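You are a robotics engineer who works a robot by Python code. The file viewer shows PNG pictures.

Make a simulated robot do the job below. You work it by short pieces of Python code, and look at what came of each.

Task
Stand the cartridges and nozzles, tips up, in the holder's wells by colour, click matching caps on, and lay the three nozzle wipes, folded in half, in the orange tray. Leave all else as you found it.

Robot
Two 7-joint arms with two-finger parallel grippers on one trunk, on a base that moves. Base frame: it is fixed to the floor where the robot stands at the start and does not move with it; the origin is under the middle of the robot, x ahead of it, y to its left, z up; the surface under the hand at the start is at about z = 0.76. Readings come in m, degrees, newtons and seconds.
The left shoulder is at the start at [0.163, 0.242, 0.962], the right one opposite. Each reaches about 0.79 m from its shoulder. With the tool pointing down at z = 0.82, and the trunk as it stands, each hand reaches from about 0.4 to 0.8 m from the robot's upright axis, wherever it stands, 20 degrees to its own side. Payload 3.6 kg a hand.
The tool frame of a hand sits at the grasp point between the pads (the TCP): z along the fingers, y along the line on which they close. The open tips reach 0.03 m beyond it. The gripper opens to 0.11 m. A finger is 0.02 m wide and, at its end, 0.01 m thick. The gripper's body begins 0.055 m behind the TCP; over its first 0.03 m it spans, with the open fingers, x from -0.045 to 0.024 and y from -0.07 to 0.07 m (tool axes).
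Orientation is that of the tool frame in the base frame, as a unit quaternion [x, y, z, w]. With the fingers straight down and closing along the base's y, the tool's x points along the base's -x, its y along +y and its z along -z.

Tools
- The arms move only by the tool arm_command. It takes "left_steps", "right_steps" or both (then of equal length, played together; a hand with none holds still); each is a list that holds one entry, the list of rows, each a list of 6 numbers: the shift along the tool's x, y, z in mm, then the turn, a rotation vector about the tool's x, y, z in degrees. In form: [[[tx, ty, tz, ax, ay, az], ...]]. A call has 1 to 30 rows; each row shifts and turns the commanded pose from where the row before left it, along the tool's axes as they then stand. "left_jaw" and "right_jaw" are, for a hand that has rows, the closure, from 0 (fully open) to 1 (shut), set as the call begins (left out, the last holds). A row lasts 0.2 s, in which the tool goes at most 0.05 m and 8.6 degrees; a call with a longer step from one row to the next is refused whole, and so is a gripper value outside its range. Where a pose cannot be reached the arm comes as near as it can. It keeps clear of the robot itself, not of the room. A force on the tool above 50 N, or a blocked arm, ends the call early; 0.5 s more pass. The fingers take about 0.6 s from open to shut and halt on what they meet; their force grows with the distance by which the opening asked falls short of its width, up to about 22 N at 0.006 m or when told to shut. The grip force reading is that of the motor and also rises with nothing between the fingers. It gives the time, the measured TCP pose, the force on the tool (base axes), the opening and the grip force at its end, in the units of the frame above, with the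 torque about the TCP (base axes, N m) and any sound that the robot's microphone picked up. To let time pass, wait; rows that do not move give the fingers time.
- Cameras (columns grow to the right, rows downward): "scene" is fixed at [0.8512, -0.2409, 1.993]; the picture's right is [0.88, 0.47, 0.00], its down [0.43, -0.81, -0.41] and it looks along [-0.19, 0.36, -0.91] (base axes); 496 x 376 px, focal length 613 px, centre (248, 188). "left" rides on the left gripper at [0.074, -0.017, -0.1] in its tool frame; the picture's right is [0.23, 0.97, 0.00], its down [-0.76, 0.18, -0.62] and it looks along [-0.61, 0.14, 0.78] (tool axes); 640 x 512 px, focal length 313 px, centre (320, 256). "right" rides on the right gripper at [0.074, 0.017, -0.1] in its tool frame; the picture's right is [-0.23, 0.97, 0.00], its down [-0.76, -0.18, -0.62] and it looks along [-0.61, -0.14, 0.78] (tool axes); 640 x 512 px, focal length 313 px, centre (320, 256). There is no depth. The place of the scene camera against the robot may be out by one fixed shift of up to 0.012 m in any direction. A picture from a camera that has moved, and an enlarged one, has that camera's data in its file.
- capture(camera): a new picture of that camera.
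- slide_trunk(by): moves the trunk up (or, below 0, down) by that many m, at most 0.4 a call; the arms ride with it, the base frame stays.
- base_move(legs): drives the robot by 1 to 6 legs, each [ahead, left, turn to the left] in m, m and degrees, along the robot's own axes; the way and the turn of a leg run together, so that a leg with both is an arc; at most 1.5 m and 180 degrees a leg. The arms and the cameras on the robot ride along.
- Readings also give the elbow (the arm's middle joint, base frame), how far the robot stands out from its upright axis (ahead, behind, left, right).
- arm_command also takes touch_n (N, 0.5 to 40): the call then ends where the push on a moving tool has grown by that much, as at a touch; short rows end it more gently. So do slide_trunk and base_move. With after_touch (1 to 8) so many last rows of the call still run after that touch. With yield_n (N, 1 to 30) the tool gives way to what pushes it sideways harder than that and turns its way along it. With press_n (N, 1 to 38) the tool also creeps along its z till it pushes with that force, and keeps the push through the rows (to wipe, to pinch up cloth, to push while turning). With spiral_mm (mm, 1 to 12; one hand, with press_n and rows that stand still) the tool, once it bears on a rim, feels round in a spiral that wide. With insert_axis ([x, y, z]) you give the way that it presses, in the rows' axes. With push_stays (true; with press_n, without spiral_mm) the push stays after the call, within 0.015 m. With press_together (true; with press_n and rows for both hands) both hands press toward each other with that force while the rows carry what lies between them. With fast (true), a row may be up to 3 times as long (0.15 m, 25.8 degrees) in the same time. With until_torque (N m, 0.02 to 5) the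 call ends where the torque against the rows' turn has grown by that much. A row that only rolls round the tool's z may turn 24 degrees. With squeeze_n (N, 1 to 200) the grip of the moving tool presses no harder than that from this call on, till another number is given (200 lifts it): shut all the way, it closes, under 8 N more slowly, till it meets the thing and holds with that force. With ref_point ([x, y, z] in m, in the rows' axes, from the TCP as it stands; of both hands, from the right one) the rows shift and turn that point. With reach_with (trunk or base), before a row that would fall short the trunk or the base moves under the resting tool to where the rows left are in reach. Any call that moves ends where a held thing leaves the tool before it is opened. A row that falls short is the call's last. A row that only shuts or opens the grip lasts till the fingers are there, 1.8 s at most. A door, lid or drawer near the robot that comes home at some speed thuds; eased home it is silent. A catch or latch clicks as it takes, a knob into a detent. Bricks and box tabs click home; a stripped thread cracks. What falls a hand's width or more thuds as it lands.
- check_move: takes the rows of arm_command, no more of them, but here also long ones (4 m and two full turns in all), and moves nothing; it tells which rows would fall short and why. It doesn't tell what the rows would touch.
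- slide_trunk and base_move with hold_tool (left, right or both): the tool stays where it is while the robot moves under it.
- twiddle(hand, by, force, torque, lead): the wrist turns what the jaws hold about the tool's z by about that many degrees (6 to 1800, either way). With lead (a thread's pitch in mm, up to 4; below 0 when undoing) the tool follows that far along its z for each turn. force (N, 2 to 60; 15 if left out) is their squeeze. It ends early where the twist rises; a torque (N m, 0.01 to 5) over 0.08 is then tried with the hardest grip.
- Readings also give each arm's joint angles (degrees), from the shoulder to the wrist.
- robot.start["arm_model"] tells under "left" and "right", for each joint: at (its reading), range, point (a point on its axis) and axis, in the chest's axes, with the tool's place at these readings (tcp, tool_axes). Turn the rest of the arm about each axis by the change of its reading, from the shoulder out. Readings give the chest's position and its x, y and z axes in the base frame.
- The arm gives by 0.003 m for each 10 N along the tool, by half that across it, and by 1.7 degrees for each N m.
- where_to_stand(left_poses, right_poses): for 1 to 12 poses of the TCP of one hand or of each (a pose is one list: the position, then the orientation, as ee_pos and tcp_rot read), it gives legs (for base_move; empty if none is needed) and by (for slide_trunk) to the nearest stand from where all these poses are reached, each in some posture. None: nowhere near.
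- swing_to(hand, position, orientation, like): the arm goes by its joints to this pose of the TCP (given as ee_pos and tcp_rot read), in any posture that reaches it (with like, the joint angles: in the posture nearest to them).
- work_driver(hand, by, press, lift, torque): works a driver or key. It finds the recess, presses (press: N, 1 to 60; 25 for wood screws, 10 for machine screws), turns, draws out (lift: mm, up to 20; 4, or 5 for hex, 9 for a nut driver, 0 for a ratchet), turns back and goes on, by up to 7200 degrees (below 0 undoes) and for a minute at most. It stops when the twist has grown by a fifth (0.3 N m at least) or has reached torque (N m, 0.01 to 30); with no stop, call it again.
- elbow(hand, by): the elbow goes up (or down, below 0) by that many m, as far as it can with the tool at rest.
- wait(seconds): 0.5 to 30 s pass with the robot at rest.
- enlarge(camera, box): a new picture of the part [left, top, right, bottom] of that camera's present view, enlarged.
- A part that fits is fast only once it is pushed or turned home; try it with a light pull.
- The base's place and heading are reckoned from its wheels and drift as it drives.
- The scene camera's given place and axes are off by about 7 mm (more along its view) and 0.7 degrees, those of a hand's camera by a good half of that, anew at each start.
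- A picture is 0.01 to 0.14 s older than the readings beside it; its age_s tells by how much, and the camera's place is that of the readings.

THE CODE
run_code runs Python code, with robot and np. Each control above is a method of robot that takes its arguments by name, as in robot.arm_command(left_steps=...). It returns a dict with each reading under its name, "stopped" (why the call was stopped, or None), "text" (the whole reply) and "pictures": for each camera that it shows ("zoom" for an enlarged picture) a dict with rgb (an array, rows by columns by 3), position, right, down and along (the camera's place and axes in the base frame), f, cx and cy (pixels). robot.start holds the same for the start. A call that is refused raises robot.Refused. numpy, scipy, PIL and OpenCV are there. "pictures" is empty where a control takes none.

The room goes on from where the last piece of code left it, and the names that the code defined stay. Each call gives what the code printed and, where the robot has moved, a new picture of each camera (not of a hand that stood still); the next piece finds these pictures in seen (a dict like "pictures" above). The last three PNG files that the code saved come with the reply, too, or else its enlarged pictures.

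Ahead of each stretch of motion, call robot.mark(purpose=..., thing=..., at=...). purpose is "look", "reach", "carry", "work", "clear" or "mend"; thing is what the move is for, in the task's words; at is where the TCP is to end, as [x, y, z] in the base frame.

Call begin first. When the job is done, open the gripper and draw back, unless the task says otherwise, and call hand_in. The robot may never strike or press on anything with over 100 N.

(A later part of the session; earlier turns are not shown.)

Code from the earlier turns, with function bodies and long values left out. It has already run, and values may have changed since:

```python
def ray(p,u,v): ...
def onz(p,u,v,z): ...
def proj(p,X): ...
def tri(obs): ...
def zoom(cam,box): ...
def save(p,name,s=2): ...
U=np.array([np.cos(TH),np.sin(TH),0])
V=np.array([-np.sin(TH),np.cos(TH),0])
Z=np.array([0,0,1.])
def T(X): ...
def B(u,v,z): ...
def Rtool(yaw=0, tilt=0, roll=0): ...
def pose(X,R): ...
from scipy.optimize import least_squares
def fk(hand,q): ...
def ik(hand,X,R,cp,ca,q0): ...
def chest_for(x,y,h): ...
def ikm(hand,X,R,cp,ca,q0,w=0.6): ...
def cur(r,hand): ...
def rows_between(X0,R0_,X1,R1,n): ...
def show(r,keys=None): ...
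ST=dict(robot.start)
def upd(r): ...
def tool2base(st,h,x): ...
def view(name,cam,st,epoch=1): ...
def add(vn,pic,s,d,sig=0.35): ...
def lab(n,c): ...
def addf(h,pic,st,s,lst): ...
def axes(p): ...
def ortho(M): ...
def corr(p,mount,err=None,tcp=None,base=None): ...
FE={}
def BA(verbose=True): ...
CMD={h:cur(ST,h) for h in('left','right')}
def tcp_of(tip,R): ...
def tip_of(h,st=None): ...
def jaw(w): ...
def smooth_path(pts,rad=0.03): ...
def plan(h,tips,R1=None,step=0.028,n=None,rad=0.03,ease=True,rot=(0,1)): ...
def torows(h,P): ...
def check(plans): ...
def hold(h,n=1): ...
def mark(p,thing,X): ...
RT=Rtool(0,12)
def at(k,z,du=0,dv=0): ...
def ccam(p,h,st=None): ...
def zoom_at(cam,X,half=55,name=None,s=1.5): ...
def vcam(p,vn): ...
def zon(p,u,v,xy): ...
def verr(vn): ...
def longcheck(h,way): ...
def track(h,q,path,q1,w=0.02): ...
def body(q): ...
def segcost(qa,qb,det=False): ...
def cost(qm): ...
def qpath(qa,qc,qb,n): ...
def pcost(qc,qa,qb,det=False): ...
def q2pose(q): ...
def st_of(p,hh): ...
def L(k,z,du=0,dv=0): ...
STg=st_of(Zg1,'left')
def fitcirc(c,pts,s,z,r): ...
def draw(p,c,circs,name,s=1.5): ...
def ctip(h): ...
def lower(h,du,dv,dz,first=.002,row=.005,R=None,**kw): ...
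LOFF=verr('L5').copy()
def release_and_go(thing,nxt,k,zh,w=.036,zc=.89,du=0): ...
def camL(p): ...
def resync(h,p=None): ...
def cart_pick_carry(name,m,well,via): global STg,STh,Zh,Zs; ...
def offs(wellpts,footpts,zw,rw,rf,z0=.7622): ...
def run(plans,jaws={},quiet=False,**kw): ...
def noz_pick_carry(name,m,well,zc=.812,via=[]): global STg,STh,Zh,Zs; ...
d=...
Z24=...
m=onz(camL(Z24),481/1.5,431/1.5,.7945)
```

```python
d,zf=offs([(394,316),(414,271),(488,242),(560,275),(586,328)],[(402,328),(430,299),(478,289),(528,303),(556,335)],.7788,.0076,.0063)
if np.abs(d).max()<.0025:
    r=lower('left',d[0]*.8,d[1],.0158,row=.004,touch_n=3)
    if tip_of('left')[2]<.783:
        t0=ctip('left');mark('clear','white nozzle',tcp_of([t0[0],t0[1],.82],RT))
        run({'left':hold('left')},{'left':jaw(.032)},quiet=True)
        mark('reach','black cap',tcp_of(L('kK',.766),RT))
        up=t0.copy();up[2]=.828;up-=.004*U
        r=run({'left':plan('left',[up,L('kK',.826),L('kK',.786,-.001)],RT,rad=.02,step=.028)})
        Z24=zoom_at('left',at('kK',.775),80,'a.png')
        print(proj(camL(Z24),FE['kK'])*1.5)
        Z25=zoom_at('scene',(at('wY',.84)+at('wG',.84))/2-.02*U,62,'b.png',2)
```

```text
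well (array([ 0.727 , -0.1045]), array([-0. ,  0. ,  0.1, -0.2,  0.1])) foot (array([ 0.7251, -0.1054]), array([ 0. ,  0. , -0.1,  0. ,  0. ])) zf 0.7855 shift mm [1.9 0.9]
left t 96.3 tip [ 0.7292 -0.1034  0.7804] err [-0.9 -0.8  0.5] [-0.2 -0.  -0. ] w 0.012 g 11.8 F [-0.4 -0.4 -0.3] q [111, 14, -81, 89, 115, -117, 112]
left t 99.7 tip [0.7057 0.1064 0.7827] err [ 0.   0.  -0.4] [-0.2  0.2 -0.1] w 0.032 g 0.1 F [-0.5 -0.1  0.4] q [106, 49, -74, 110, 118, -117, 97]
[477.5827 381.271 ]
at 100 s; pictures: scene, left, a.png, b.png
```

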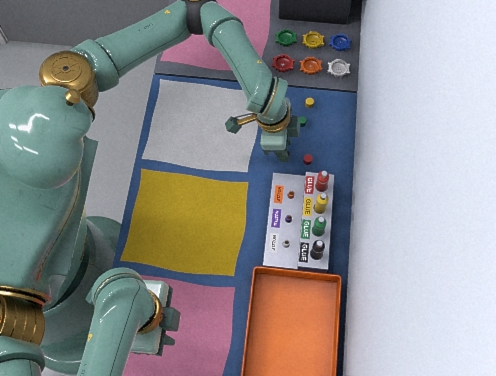

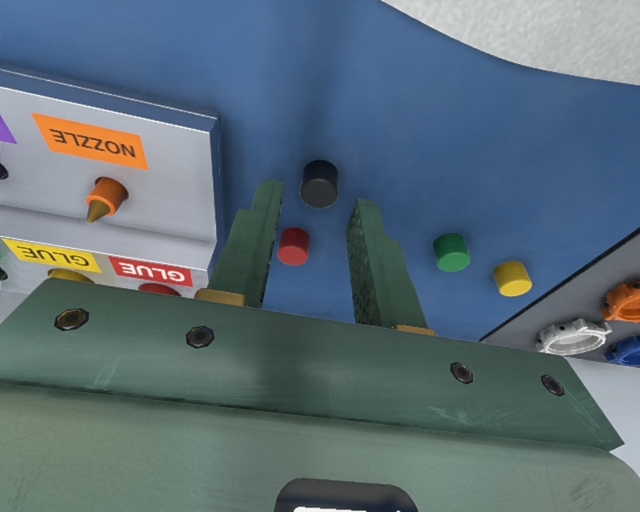

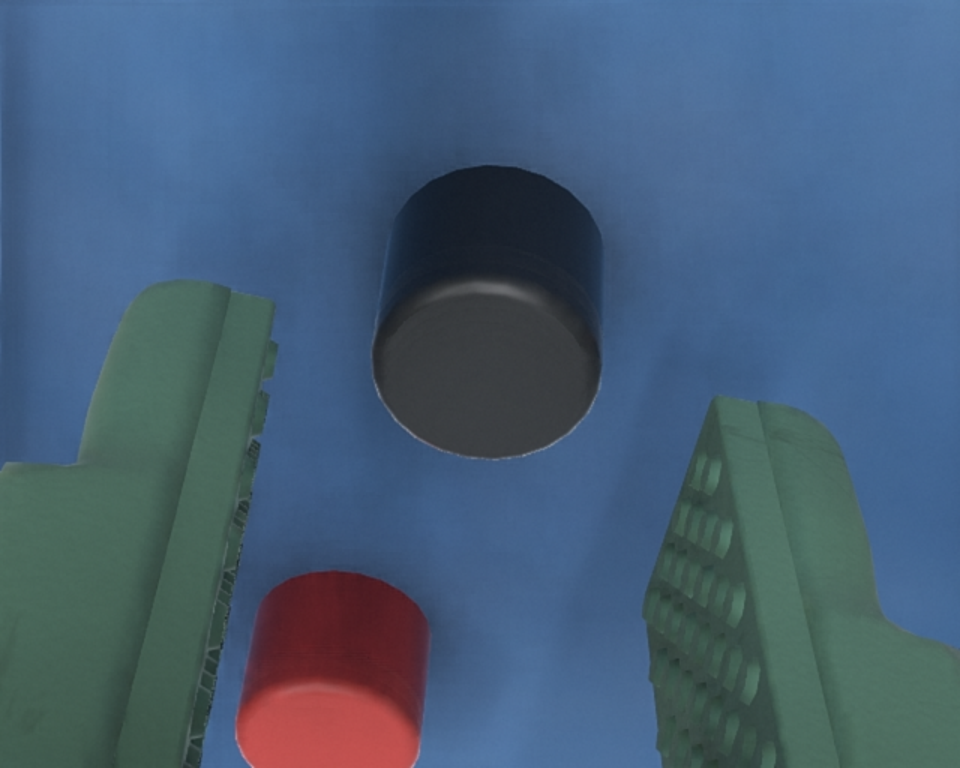

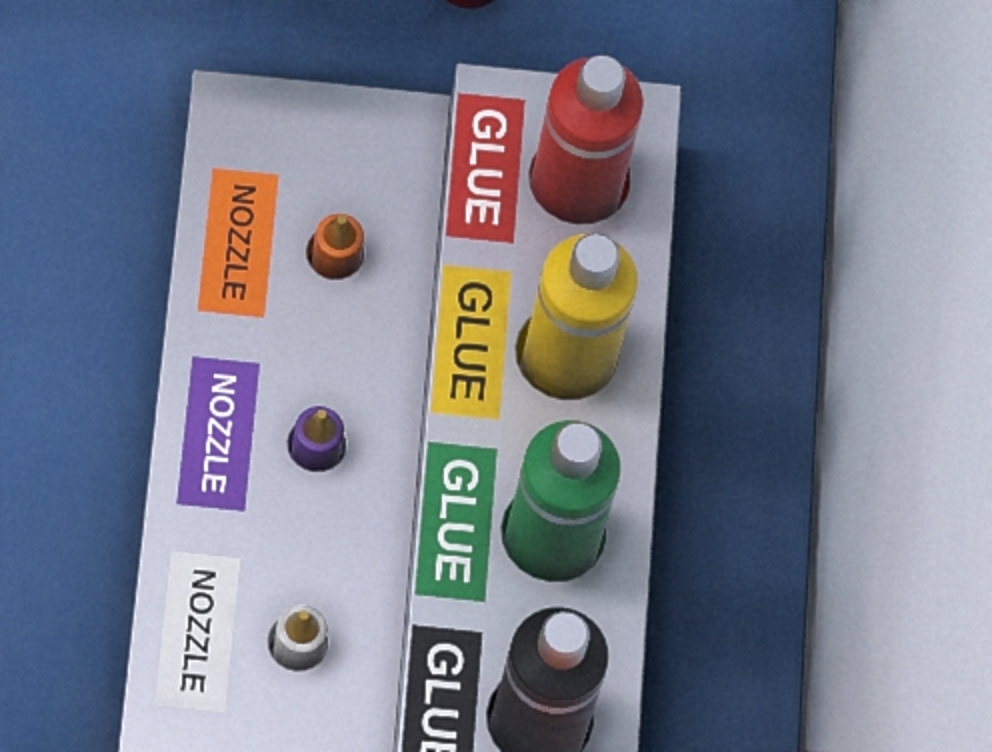

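```python
c=camL(Z24)
print('foot',fitcirc(c,[(395,220),(430,181),(490,165),(555,181),(595,218)],1.5,.762,.0095))
def fitc(c,pts,s,z):
    Q=np.array([T(onz(c,u/s,v/s,z))[:2] for u,v in pts]);f=lambda x:np.linalg.norm(Q-x[:2],axis=1)-x[2]
    so=least_squares(f,np.r_[Q.mean(0),.009]);return so.x,np.round(so.fun*1000,1)
print('top',fitc(c,[(372,355),(393,420),(440,450),(490,459),(545,447),(585,415),(602,365)],1.5,.7745))
cs=ccam(Z25,'scene');NECK={}
for k,(u,v) in dict(R=(602,75),Y=(594,254),G=(578,442),K=(564,631)).items():
    NECK[k]=onz(cs,u/2,v/2,.8623);print(k,T(NECK[k]),T(FE['w'+k]))
```

```text
foot (array([0.7038, 0.1059]), array([-0.1,  0.1,  0. , -0. , -0. ]))
top (array([0.7055, 0.106 , 0.0094]), array([-0.1,  0.1,  0. ,  0. , -0.1, -0.1,  0.1]))
R [0.7884 0.0249 0.8623] [0.7889 0.0253 0.799 ]
Y [ 0.7898 -0.0243  0.8623] [ 0.7889 -0.0246  0.799 ]
G [ 0.7895 -0.0745  0.8623] [ 0.7891 -0.0745  0.799 ]
K [ 0.7896 -0.1233  0.8623] [ 0.7895 -0.1245  0.799 ]
at 100 s; pictures: none, as the robot has not moved
```

```python
def cap_pick_carry(name,uv,k,via=[]):
    global STg,Zh,STh,Zs,Zg_
    g=B(uv[0],uv[1],.7658)-LOFF
    mark('reach',name,tcp_of(g,RT))
    run({'left':plan('left',[g],RT,n=3)},quiet=True)
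    r=run({'left':hold('left')},{'left':1},squeeze_n=22);STg=dict(ST)
    Zg_=zoom_at('left',B(uv[0],uv[1],.77),60,'c.png')
    if abs(r['left_width']-.018)>.003: print('grip?');return
    n=NECK[k];tgt=np.r_[n[:2],.871]-LOFF+.0005*V
    mark('carry',name,tcp_of(tgt,RT))
    up=g.copy();up[2]=.885;ov=tgt.copy();ov[2]=.888
    r=run({'left':plan('left',[up]+via+[ov,tgt],rad=.03,step=.027)})
    Zh=zoom_at('left',np.r_[n[:2],.862],60,'a.png');STh=st_of(Zh,'left')
    Zs=zoom_at('scene',np.r_[n[:2],.85],42,'b.png',2)
cap_pick_carry('black cap',(.7046,.106),'K')
```

```text
left t 101.3 tip [0.7056 0.1059 0.7627] err [ 0.2 -1.  -0.2] [-0.2  0.2 -0.1] w 0.018 g 22.1 F [-0.1 -0.2  0.2] q [103, 49, -74, 110, 114, -115, 96]
left t 104.8 tip [ 0.79   -0.1226  0.869 ] err [-0.6 -0.6  0.8] [-0.2 -0.  -0. ] w 0.0175 g 22.0 F [ 0.   0.1 -0.1] q [121, 2, -76, 62, 122, -123, 100]
at 105 s; pictures: scene, left, c.png, a.png, b.png
```

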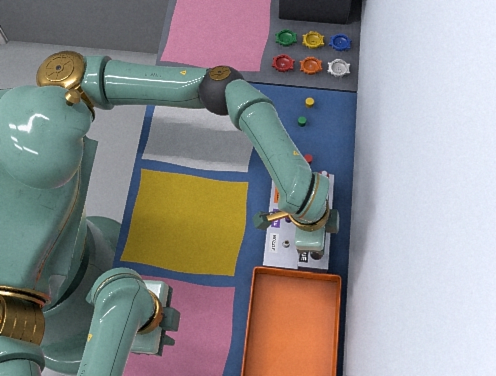

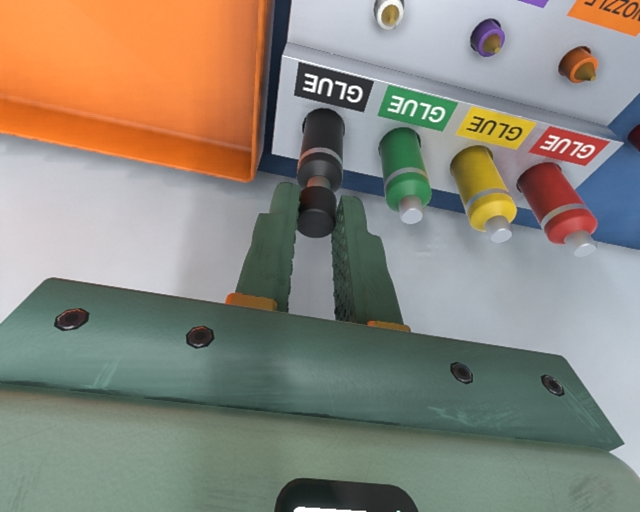

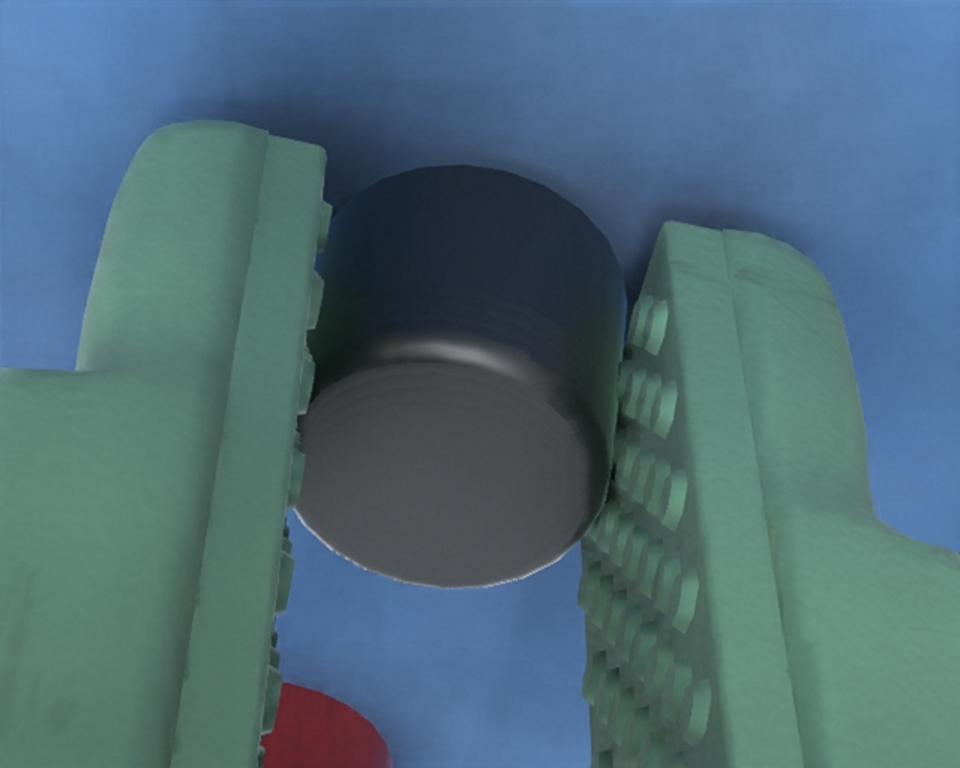

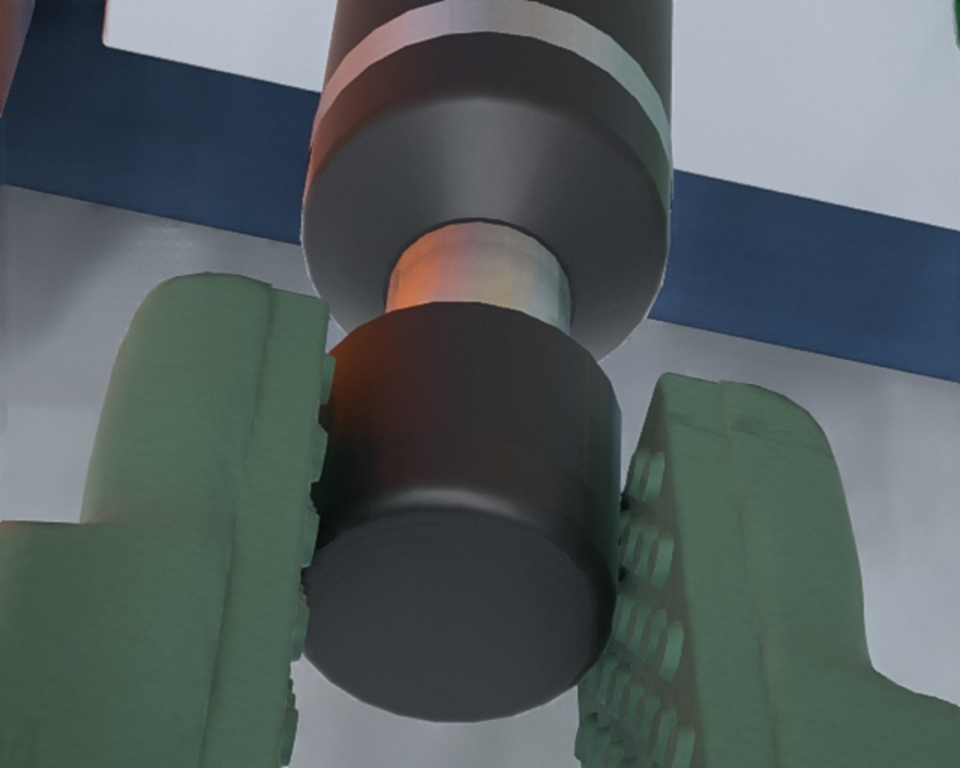

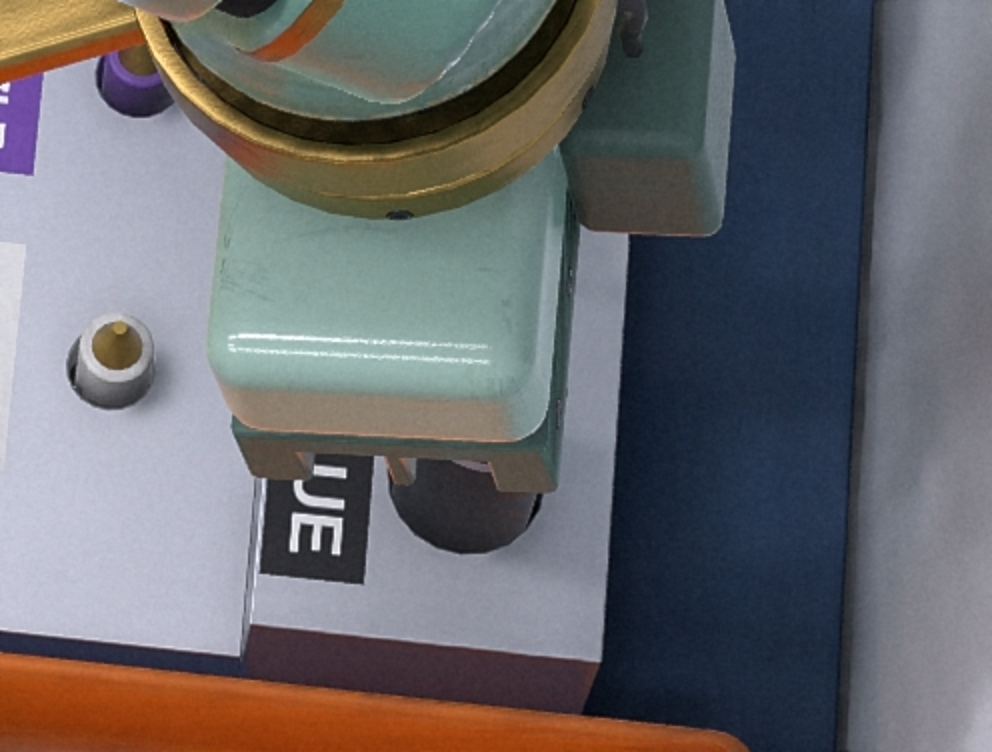

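```python
d,zf=offs([(390,280),(420,238),(480,219),(540,243),(568,285)],[(335,348),(385,315),(460,302),(540,320),(600,365)],.8522,.0057,.0095,z0=.7615)
c=camL(Zh)
print('cap top',fitc(c,[(304,650),(350,695),(410,717),(470,721),(540,705),(595,660),(615,600)],1.5,zf+.0135))
print('shoulder',fitc(c,[(301,230),(310,290),(340,328),(610,355),(650,305),(669,240)],1.5,.8478))
print('tip',T(tip_of('left',STh)+LOFF))
```

```text
well (array([ 0.7909, -0.1234]), array([ 0.1, -0.1,  0.1, -0.1,  0. ])) foot (array([ 0.7889, -0.1238]), array([-0.,  0.,  0., -0.,  0.])) zf 0.8677 shift mm [1.9 0.4]
cap top (array([ 0.7903, -0.1236,  0.0093]), array([-0.1,  0.1,  0.1, -0. , -0. , -0.1,  0.1]))
shoulder (array([ 0.7905, -0.1234,  0.0119]), array([-0.1,  0.2, -0.1,  0.1, -0.2,  0.1]))
tip [ 0.7897 -0.1238  0.8717]
at 105 s; pictures: none, as the robot has not moved
```

```python
mark('work','black cap',tcp_of(ctip('left')-.016*Z,RT))
r=lower('left',.0012,.0003,.018,first=.001,row=.003,touch_n=5)
print('cap foot z',.7615+tip_of('left')[2]-tip_of('left',STg)[2])
Z26=zoom_at('left',np.r_[NECK['K'][:2],.855],60,'a.png')
```

```text
left t 106.8 tip [ 0.7916 -0.1227  0.8563] err [-0.1 -1.   6.1] [-0.2 -0.  -0. ] w 0.0175 g 21.9 F [0.  0.3 1.5] q [119, 3, -77, 63, 120, -122, 99]
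    ["stopped in row 7 (left hand): the force on the tool changed by as much as was asked; the commanded pose now lies on the row's line, as far along as the tool got"]
cap foot z 0.8550275496524463
at 107 s; pictures: scene, left, a.png
```

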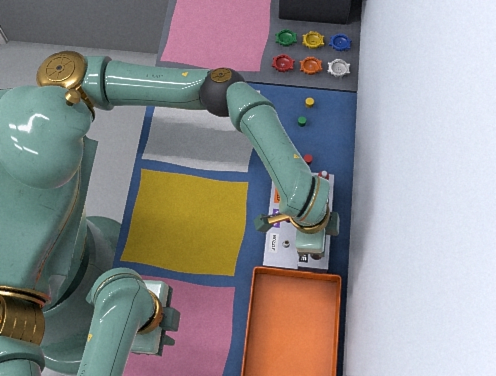

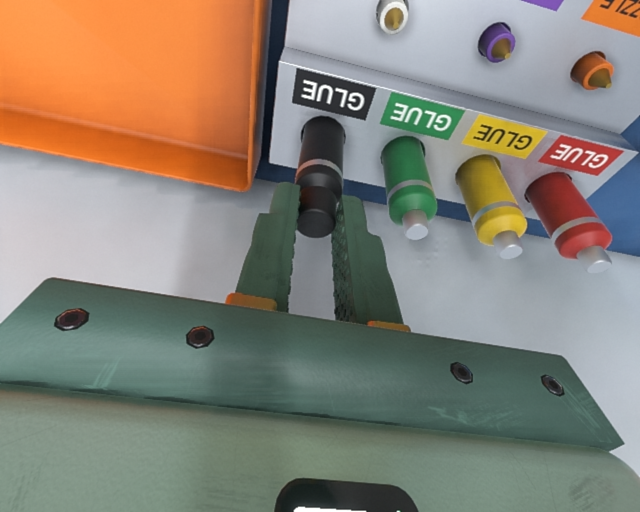

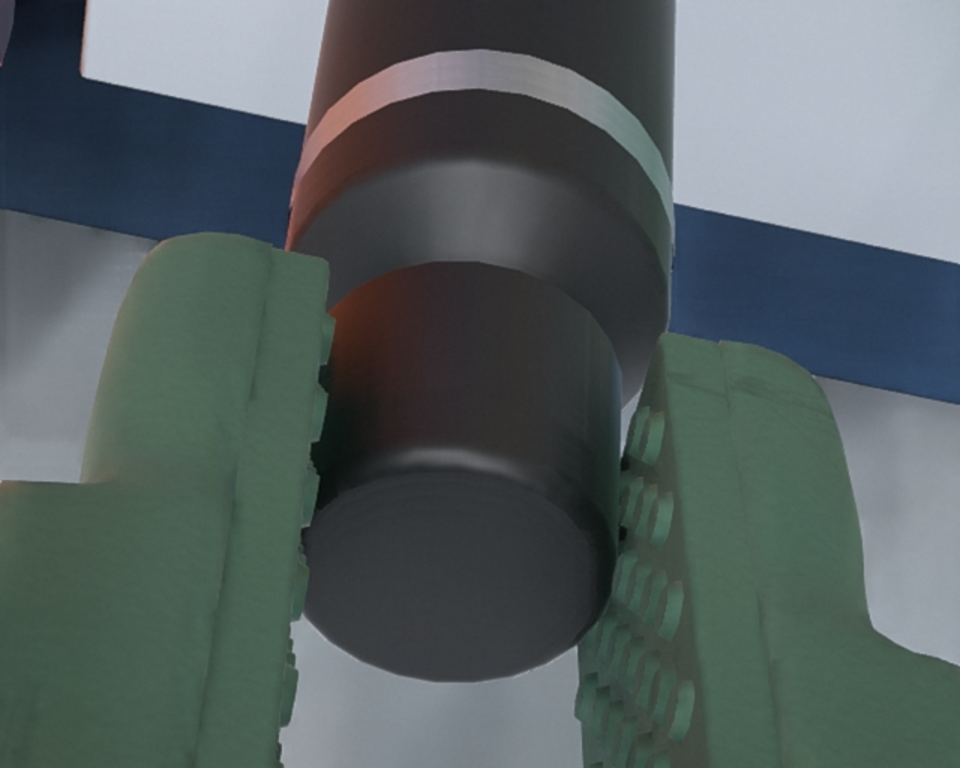

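```python
r=lower('left',0,0,.009,first=.0015,row=.0015,touch_n=18)
print('cap foot z',.7615+tip_of('left')[2]-tip_of('left',STg)[2]);print([k for k in r if 'sound' in k.lower()])
Z26=zoom_at('left',np.r_[NECK['K'][:2],.855],60,'a.png')
```

```text
left t 108.2 tip [ 0.7907 -0.1222  0.8549] err [-1.2  0.5  7.6] [ 0.  -0.5  0. ] w 0.0175 g 21.8 F [-0.3  0.  16.1] q [119, 3, -77, 64, 119, -121, 100]
    ['heard: snap']
cap foot z 0.8536795838187051
[]
at 108 s; pictures: scene, a.png
```

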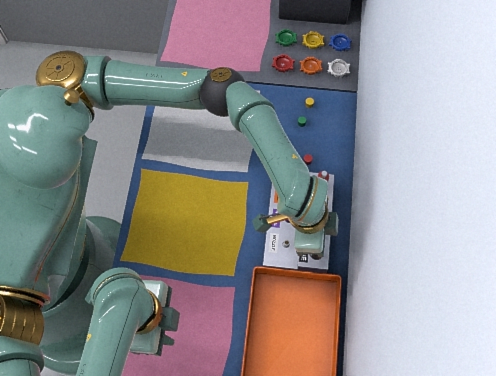

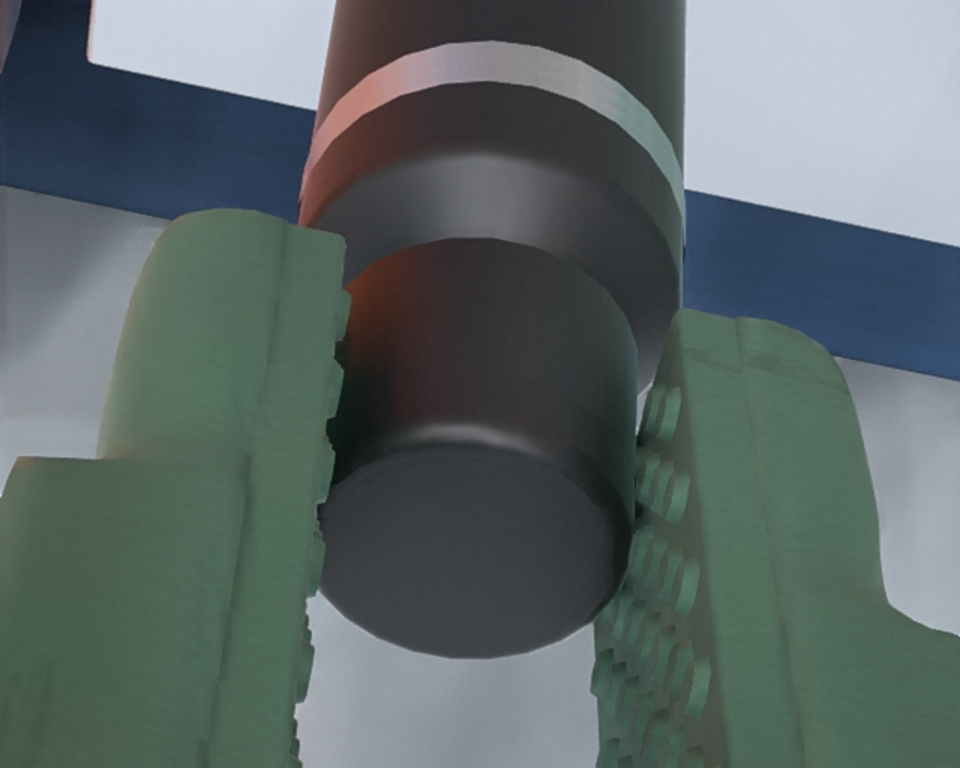

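```python
CMD['left']=(tcp_of(tip_of('left')+.0012*U-.0005*V-.0076*Z,RT),RT)
zhome=tip_of('left')[2]
t0=ctip('left');t1=t0.copy();t1[2]=zhome+.0045;t1-=.0008*U
r=run({'left':plan('left',[t1],n=3)})
Z27=zoom_at('left',np.r_[NECK['K'][:2],.84],80,'a.png')
c=camL(Z26);print('band z before',zon(c,492/1.5,41/1.5,NECK['K']-.0112*U))
```

```text
left t 109.2 tip [ 0.7905 -0.1224  0.8582] err [-0.5  0.4 -1.2] [-0.2  0.1 -0.1] w 0.0175 g 21.5 F [-0.3 -0.4 -0.5] q [120, 3, -77, 63, 121, -122, 100]
band z before 0.8372613430763166
at 109 s; pictures: scene, left, a.png
```

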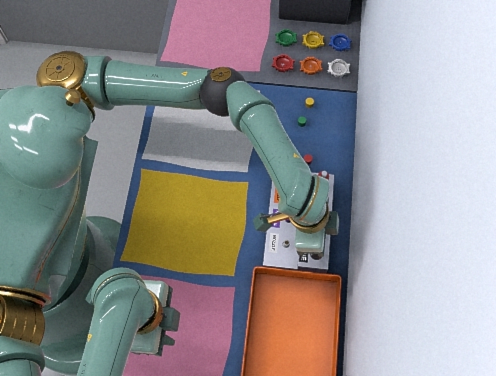

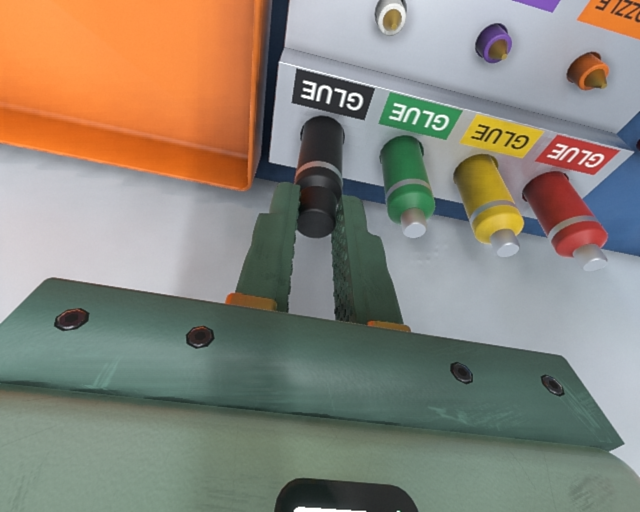

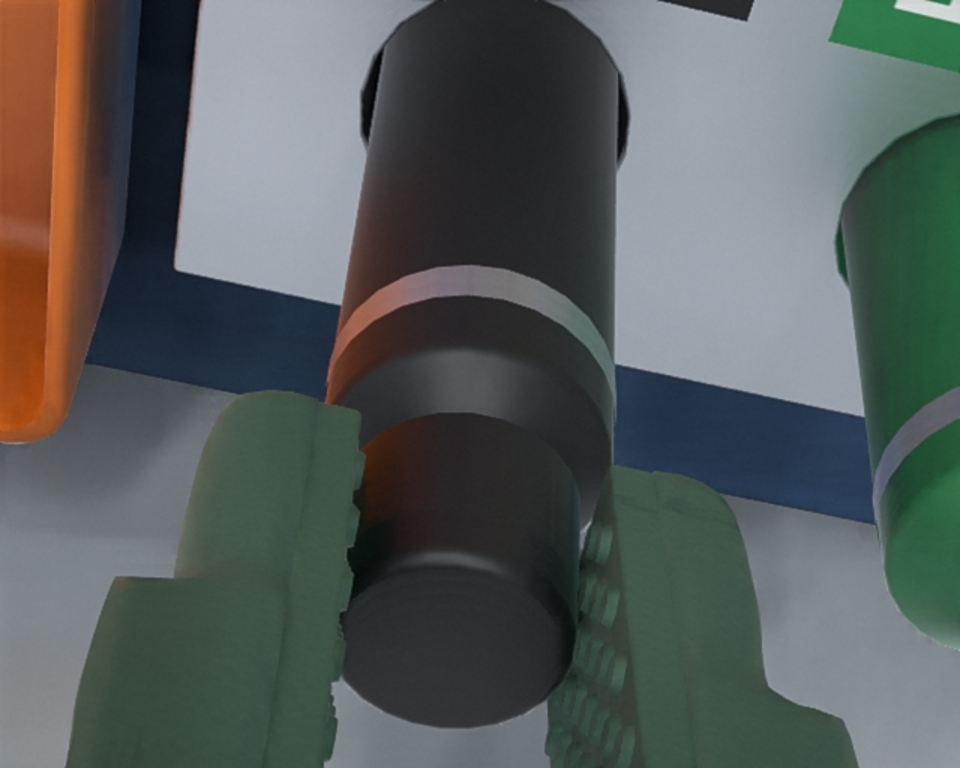

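```python
def cap_release_go(thing,nxt,k,zhome):
    t0=ctip('left');t1=t0.copy();t1[2]-=tip_of('left')[2]-zhome-.0003
    run({'left':plan('left',[t1],n=2)},quiet=True)
    mark('clear',thing,tcp_of([t0[0],t0[1],.885],RT))
    run({'left':hold('left')},{'left':jaw(.032)},quiet=True)
    if k is None: return
    mark('reach',nxt,tcp_of(L(k,.766),RT))
    up=t1.copy();up[2]=.888;up-=.006*U
    r=run({'left':plan('left',[up,L(k,.878,-.001),L(k,.786,-.001)],RT,rad=.028,step=.028)})
    global Z24,Z25
    Z24=zoom_at('left',at(k,.775),80,'a.png')
    Z25=zoom_at('scene',(at('wY',.84)+at('wG',.84))/2-.02*U,62,'b.png',2)
cap_release_go('black cap','green cap','kG',zhome)
```

```text
left t 114.8 tip [0.7358 0.1963 0.7813] err [ 0.2  0.9 -1.9] [-0.3 -0.1 -0.2] w 0.0325 g 0.1 F [-0.5 -0.1  0.1] q [101, 56, -66, 100, 116, -116, 78]
at 115 s; pictures: scene, left, a.png, b.png
```

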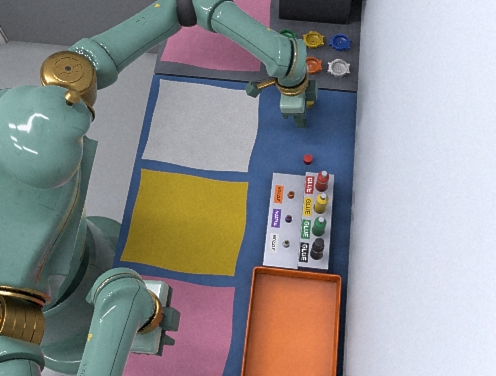

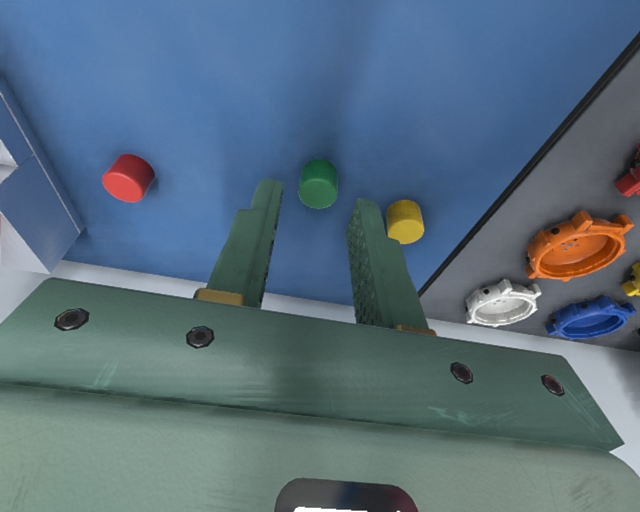

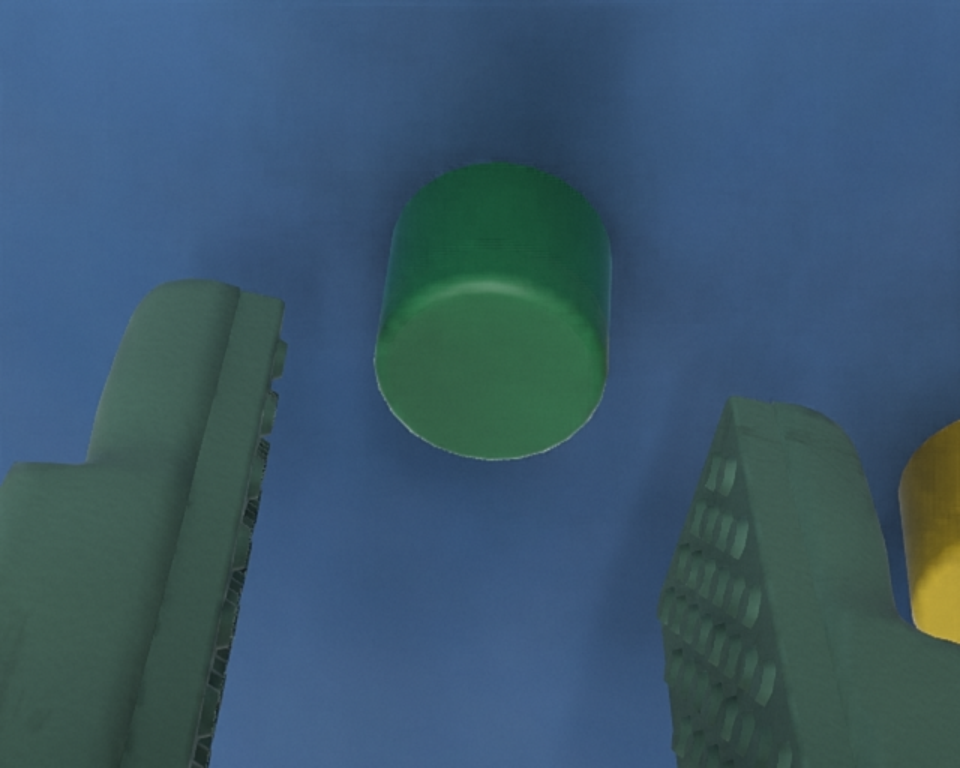

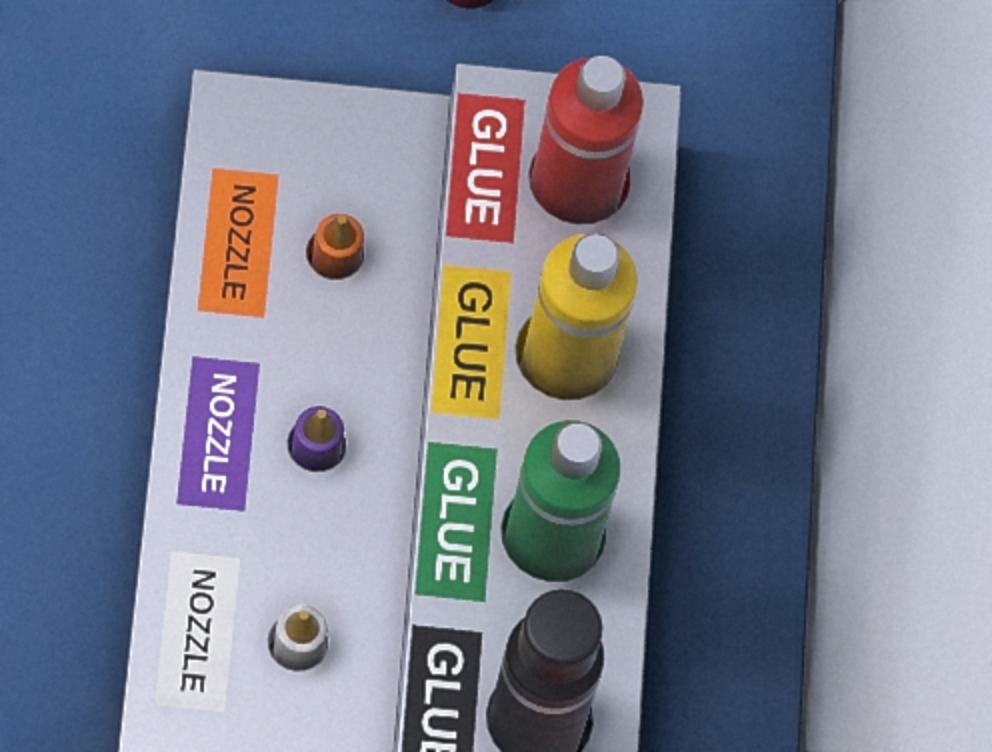

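```python
c=camL(Z24)
f1=fitcirc(c,[(398,218),(436,177),(496,161),(561,178),(602,216)],1.5,.761,.0095)[0];f2=fitc(c,[(374,355),(396,421),(442,451),(493,460),(549,448),(590,415),(608,365)],1.5,.7755)[0]
print(f1,f2)
CMD['left']=(CMD['left'][0]-.0014*Z+.0004*V,RT)
NECK['G']=NECK['G']+.0010*U;NECK['Y']=NECK['Y']+.0010*U;NECK['R']=NECK['R']+.0010*U
cap_pick_carry('green cap',(f1+f2[:2])/2,'G')
```

```text
[0.7337 0.1951] [0.734  0.1949 0.0094]
left t 116.3 tip [0.735  0.1962 0.7627] err [ 0.2  0.3 -0.3] [-0.3  0.  -0.2] w 0.0175 g 21.9 F [-0.1 -0.4  0.3] q [98, 56, -66, 101, 113, -113, 77]
left t 120.0 tip [ 0.7906 -0.0725  0.8687] err [-0.8  0.6  0.6] [-0.1  0.1 -0.1] w 0.0175 g 22.1 F [-0.2 -0.2  0.1] q [120, 11, -77, 70, 124, -123, 100]
at 120 s; pictures: scene, left, c.png, a.png, b.png
```

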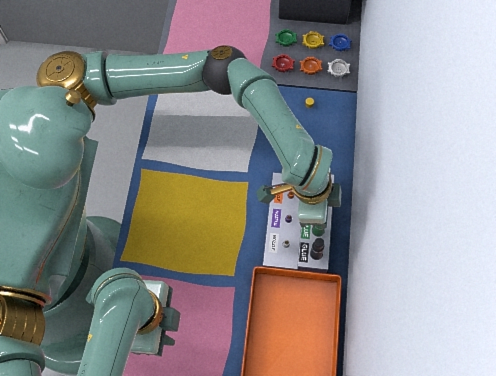

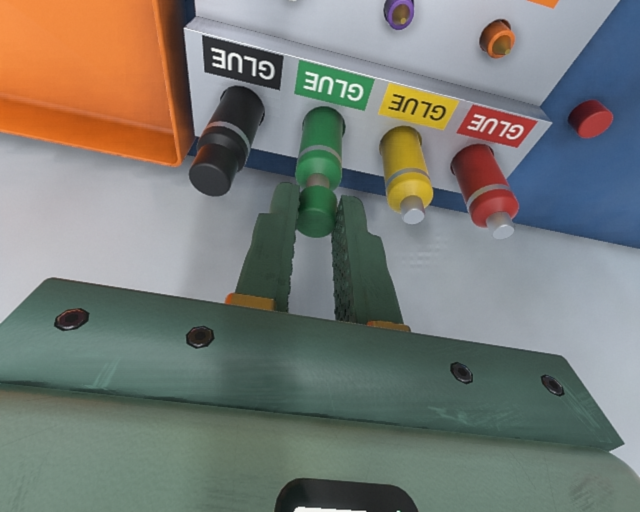

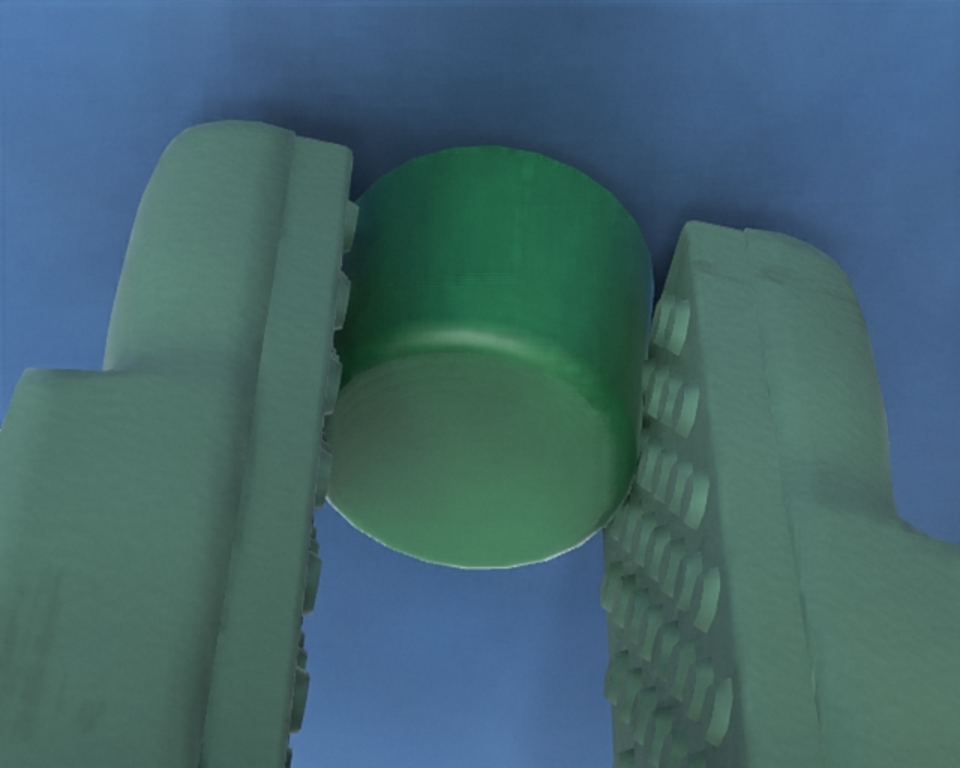

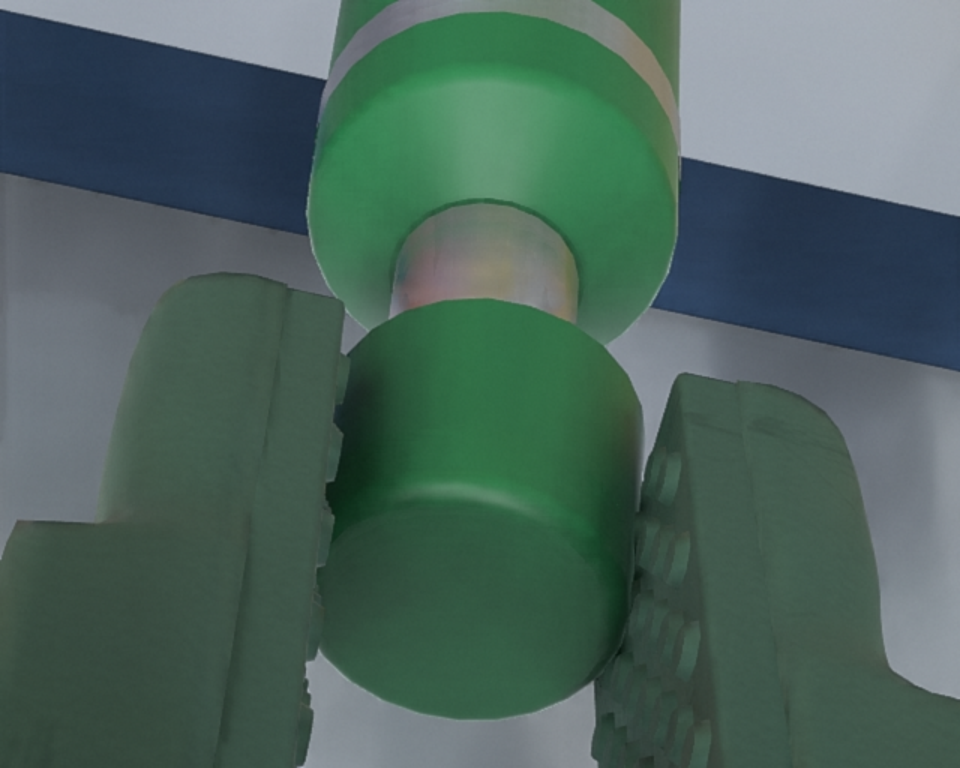

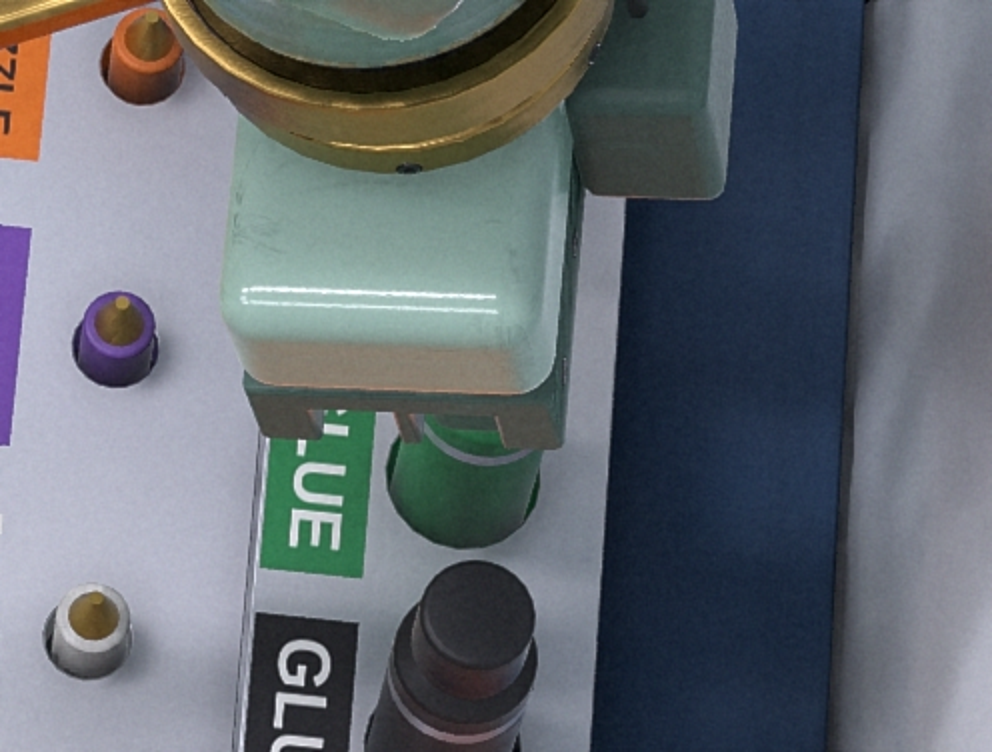

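```python
def cap_press(name,k,d):
    global zhome,Z26,Z27
    mark('work',name,tcp_of(ctip('left')-.014*Z,RT))
    t0=ctip('left');a=t0+d[0]*U+d[1]*V-.001*Z
    zs=[0,.004,.008,.011,.013,.015,.017,.019,.0208]
    P=[(tcp_of(a-z*Z,RT),RT) for z in zs]
    r=run({'left':P},touch_n=20)
    if r['stopped'] is None: CMD['left']=P[-1]
    zhome=tip_of('left')[2];print('cap foot z',.7615+zhome-tip_of('left',STg)[2])
    Z26=zoom_at('left',np.r_[NECK[k][:2],.85],70,'a.png')
    if 'snap' in r['text'] or 'click' in r['text']:
        t1=ctip('left');t1[2]=zhome+.0042
        r=run({'left':plan('left',[t1],RT,n=3)})
        Z27=zoom_at('left',np.r_[NECK[k][:2],.854],70,'b.png')
d,zf=offs([(397,260),(427,218),(487,199),(547,223),(576,265)],[(352,348),(405,312),(480,298),(560,316),(622,364)],.8522,.0057,.0095,z0=.7615)
d=d-[.0007,0]
if np.abs(d).max()<.002: cap_press('green cap','G',d)
```

```text
well (array([ 0.7902, -0.0745]), array([ 0.1, -0.1,  0.1, -0.1,  0.1])) foot (array([ 0.7892, -0.0739]), array([-0., -0.,  0., -0., -0.])) zf 0.8678 shift mm [ 1.  -0.6]
left t 122.0 tip [ 0.7902 -0.0741  0.8547] err [-1.7 -0.3  8.3] [-0.2 -0.3 -0.2] w 0.0175 g 21.7 F [-0.4  0.1 15.6] q [118, 11, -76, 71, 121, -123, 100]
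    ['heard: snap']
cap foot z 0.8535405818566227
left t 123.0 tip [ 0.7909 -0.0734  0.8592] err [-0.8  0.3  0.4] [-0.1  0.1 -0.1] w 0.0175 g 21.8 F [-0.2 -0.  -0.4] q [118, 11, -76, 70, 122, -123, 100]
at 123 s; pictures: scene, left, a.png, b.png
```

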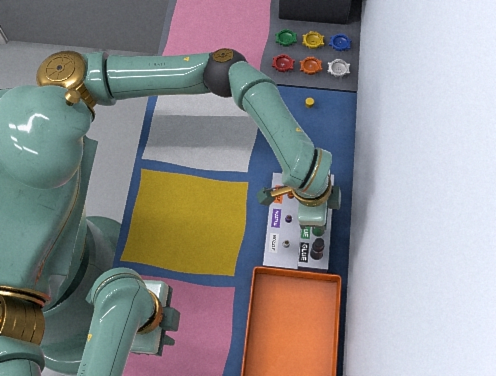

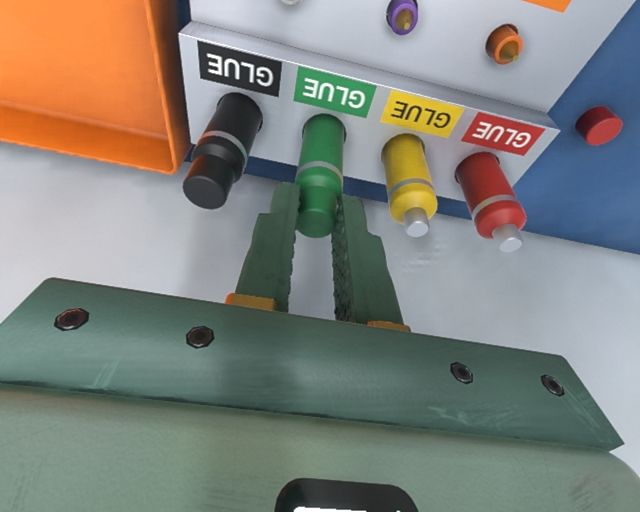

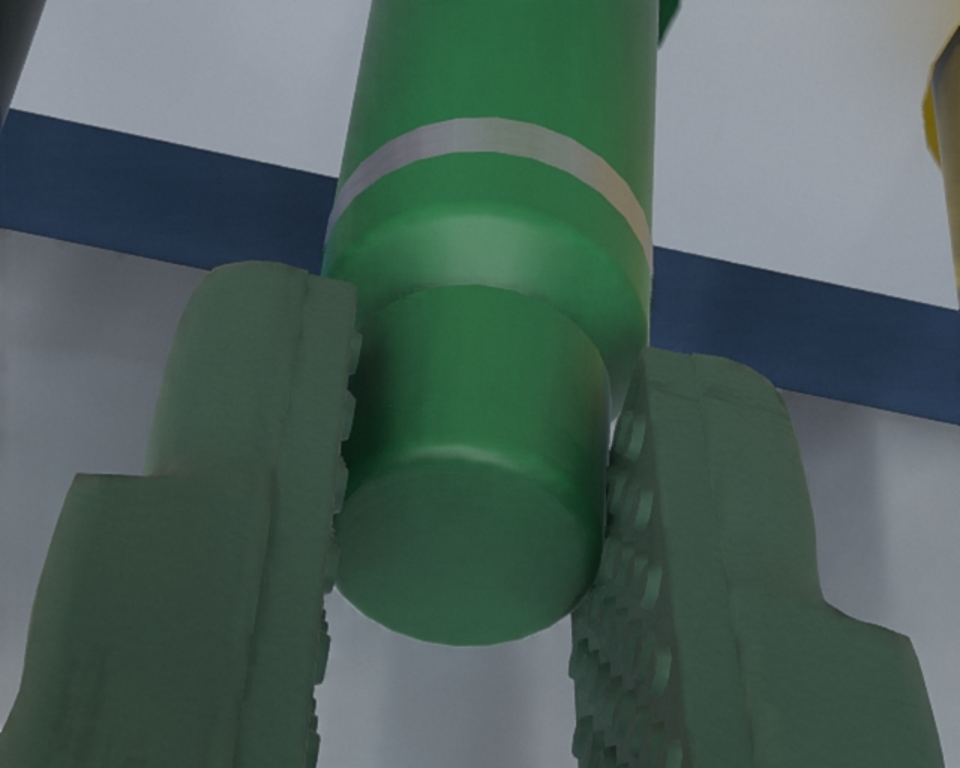

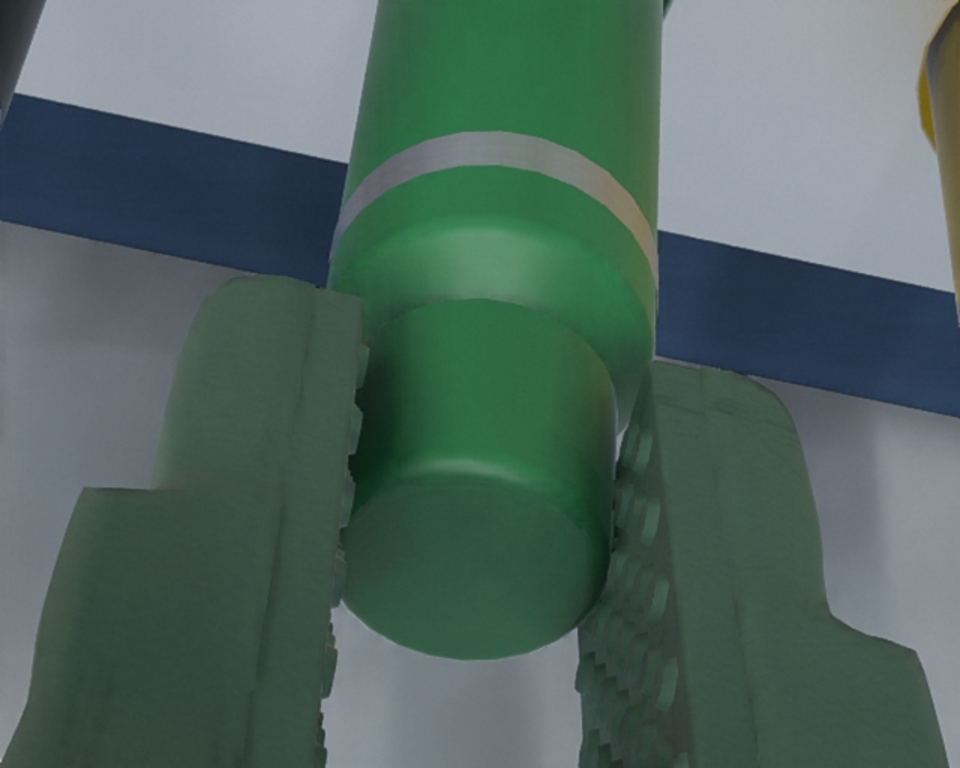

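```python
FE['kY']=FE['kY']-.0005*U
cap_release_go('green cap','yellow cap','kY',zhome)
```

```text
left t 128.1 tip [0.7486 0.2468 0.7826] err [ 0.6 -0.1 -0.5] [-0.2  0.2 -0.3] w 0.0315 g 0.0 F [-0.4 -0.4  0.4] q [99, 58, -64, 93, 116, -116, 69]
at 128 s; pictures: scene, left, a.png, b.png
```

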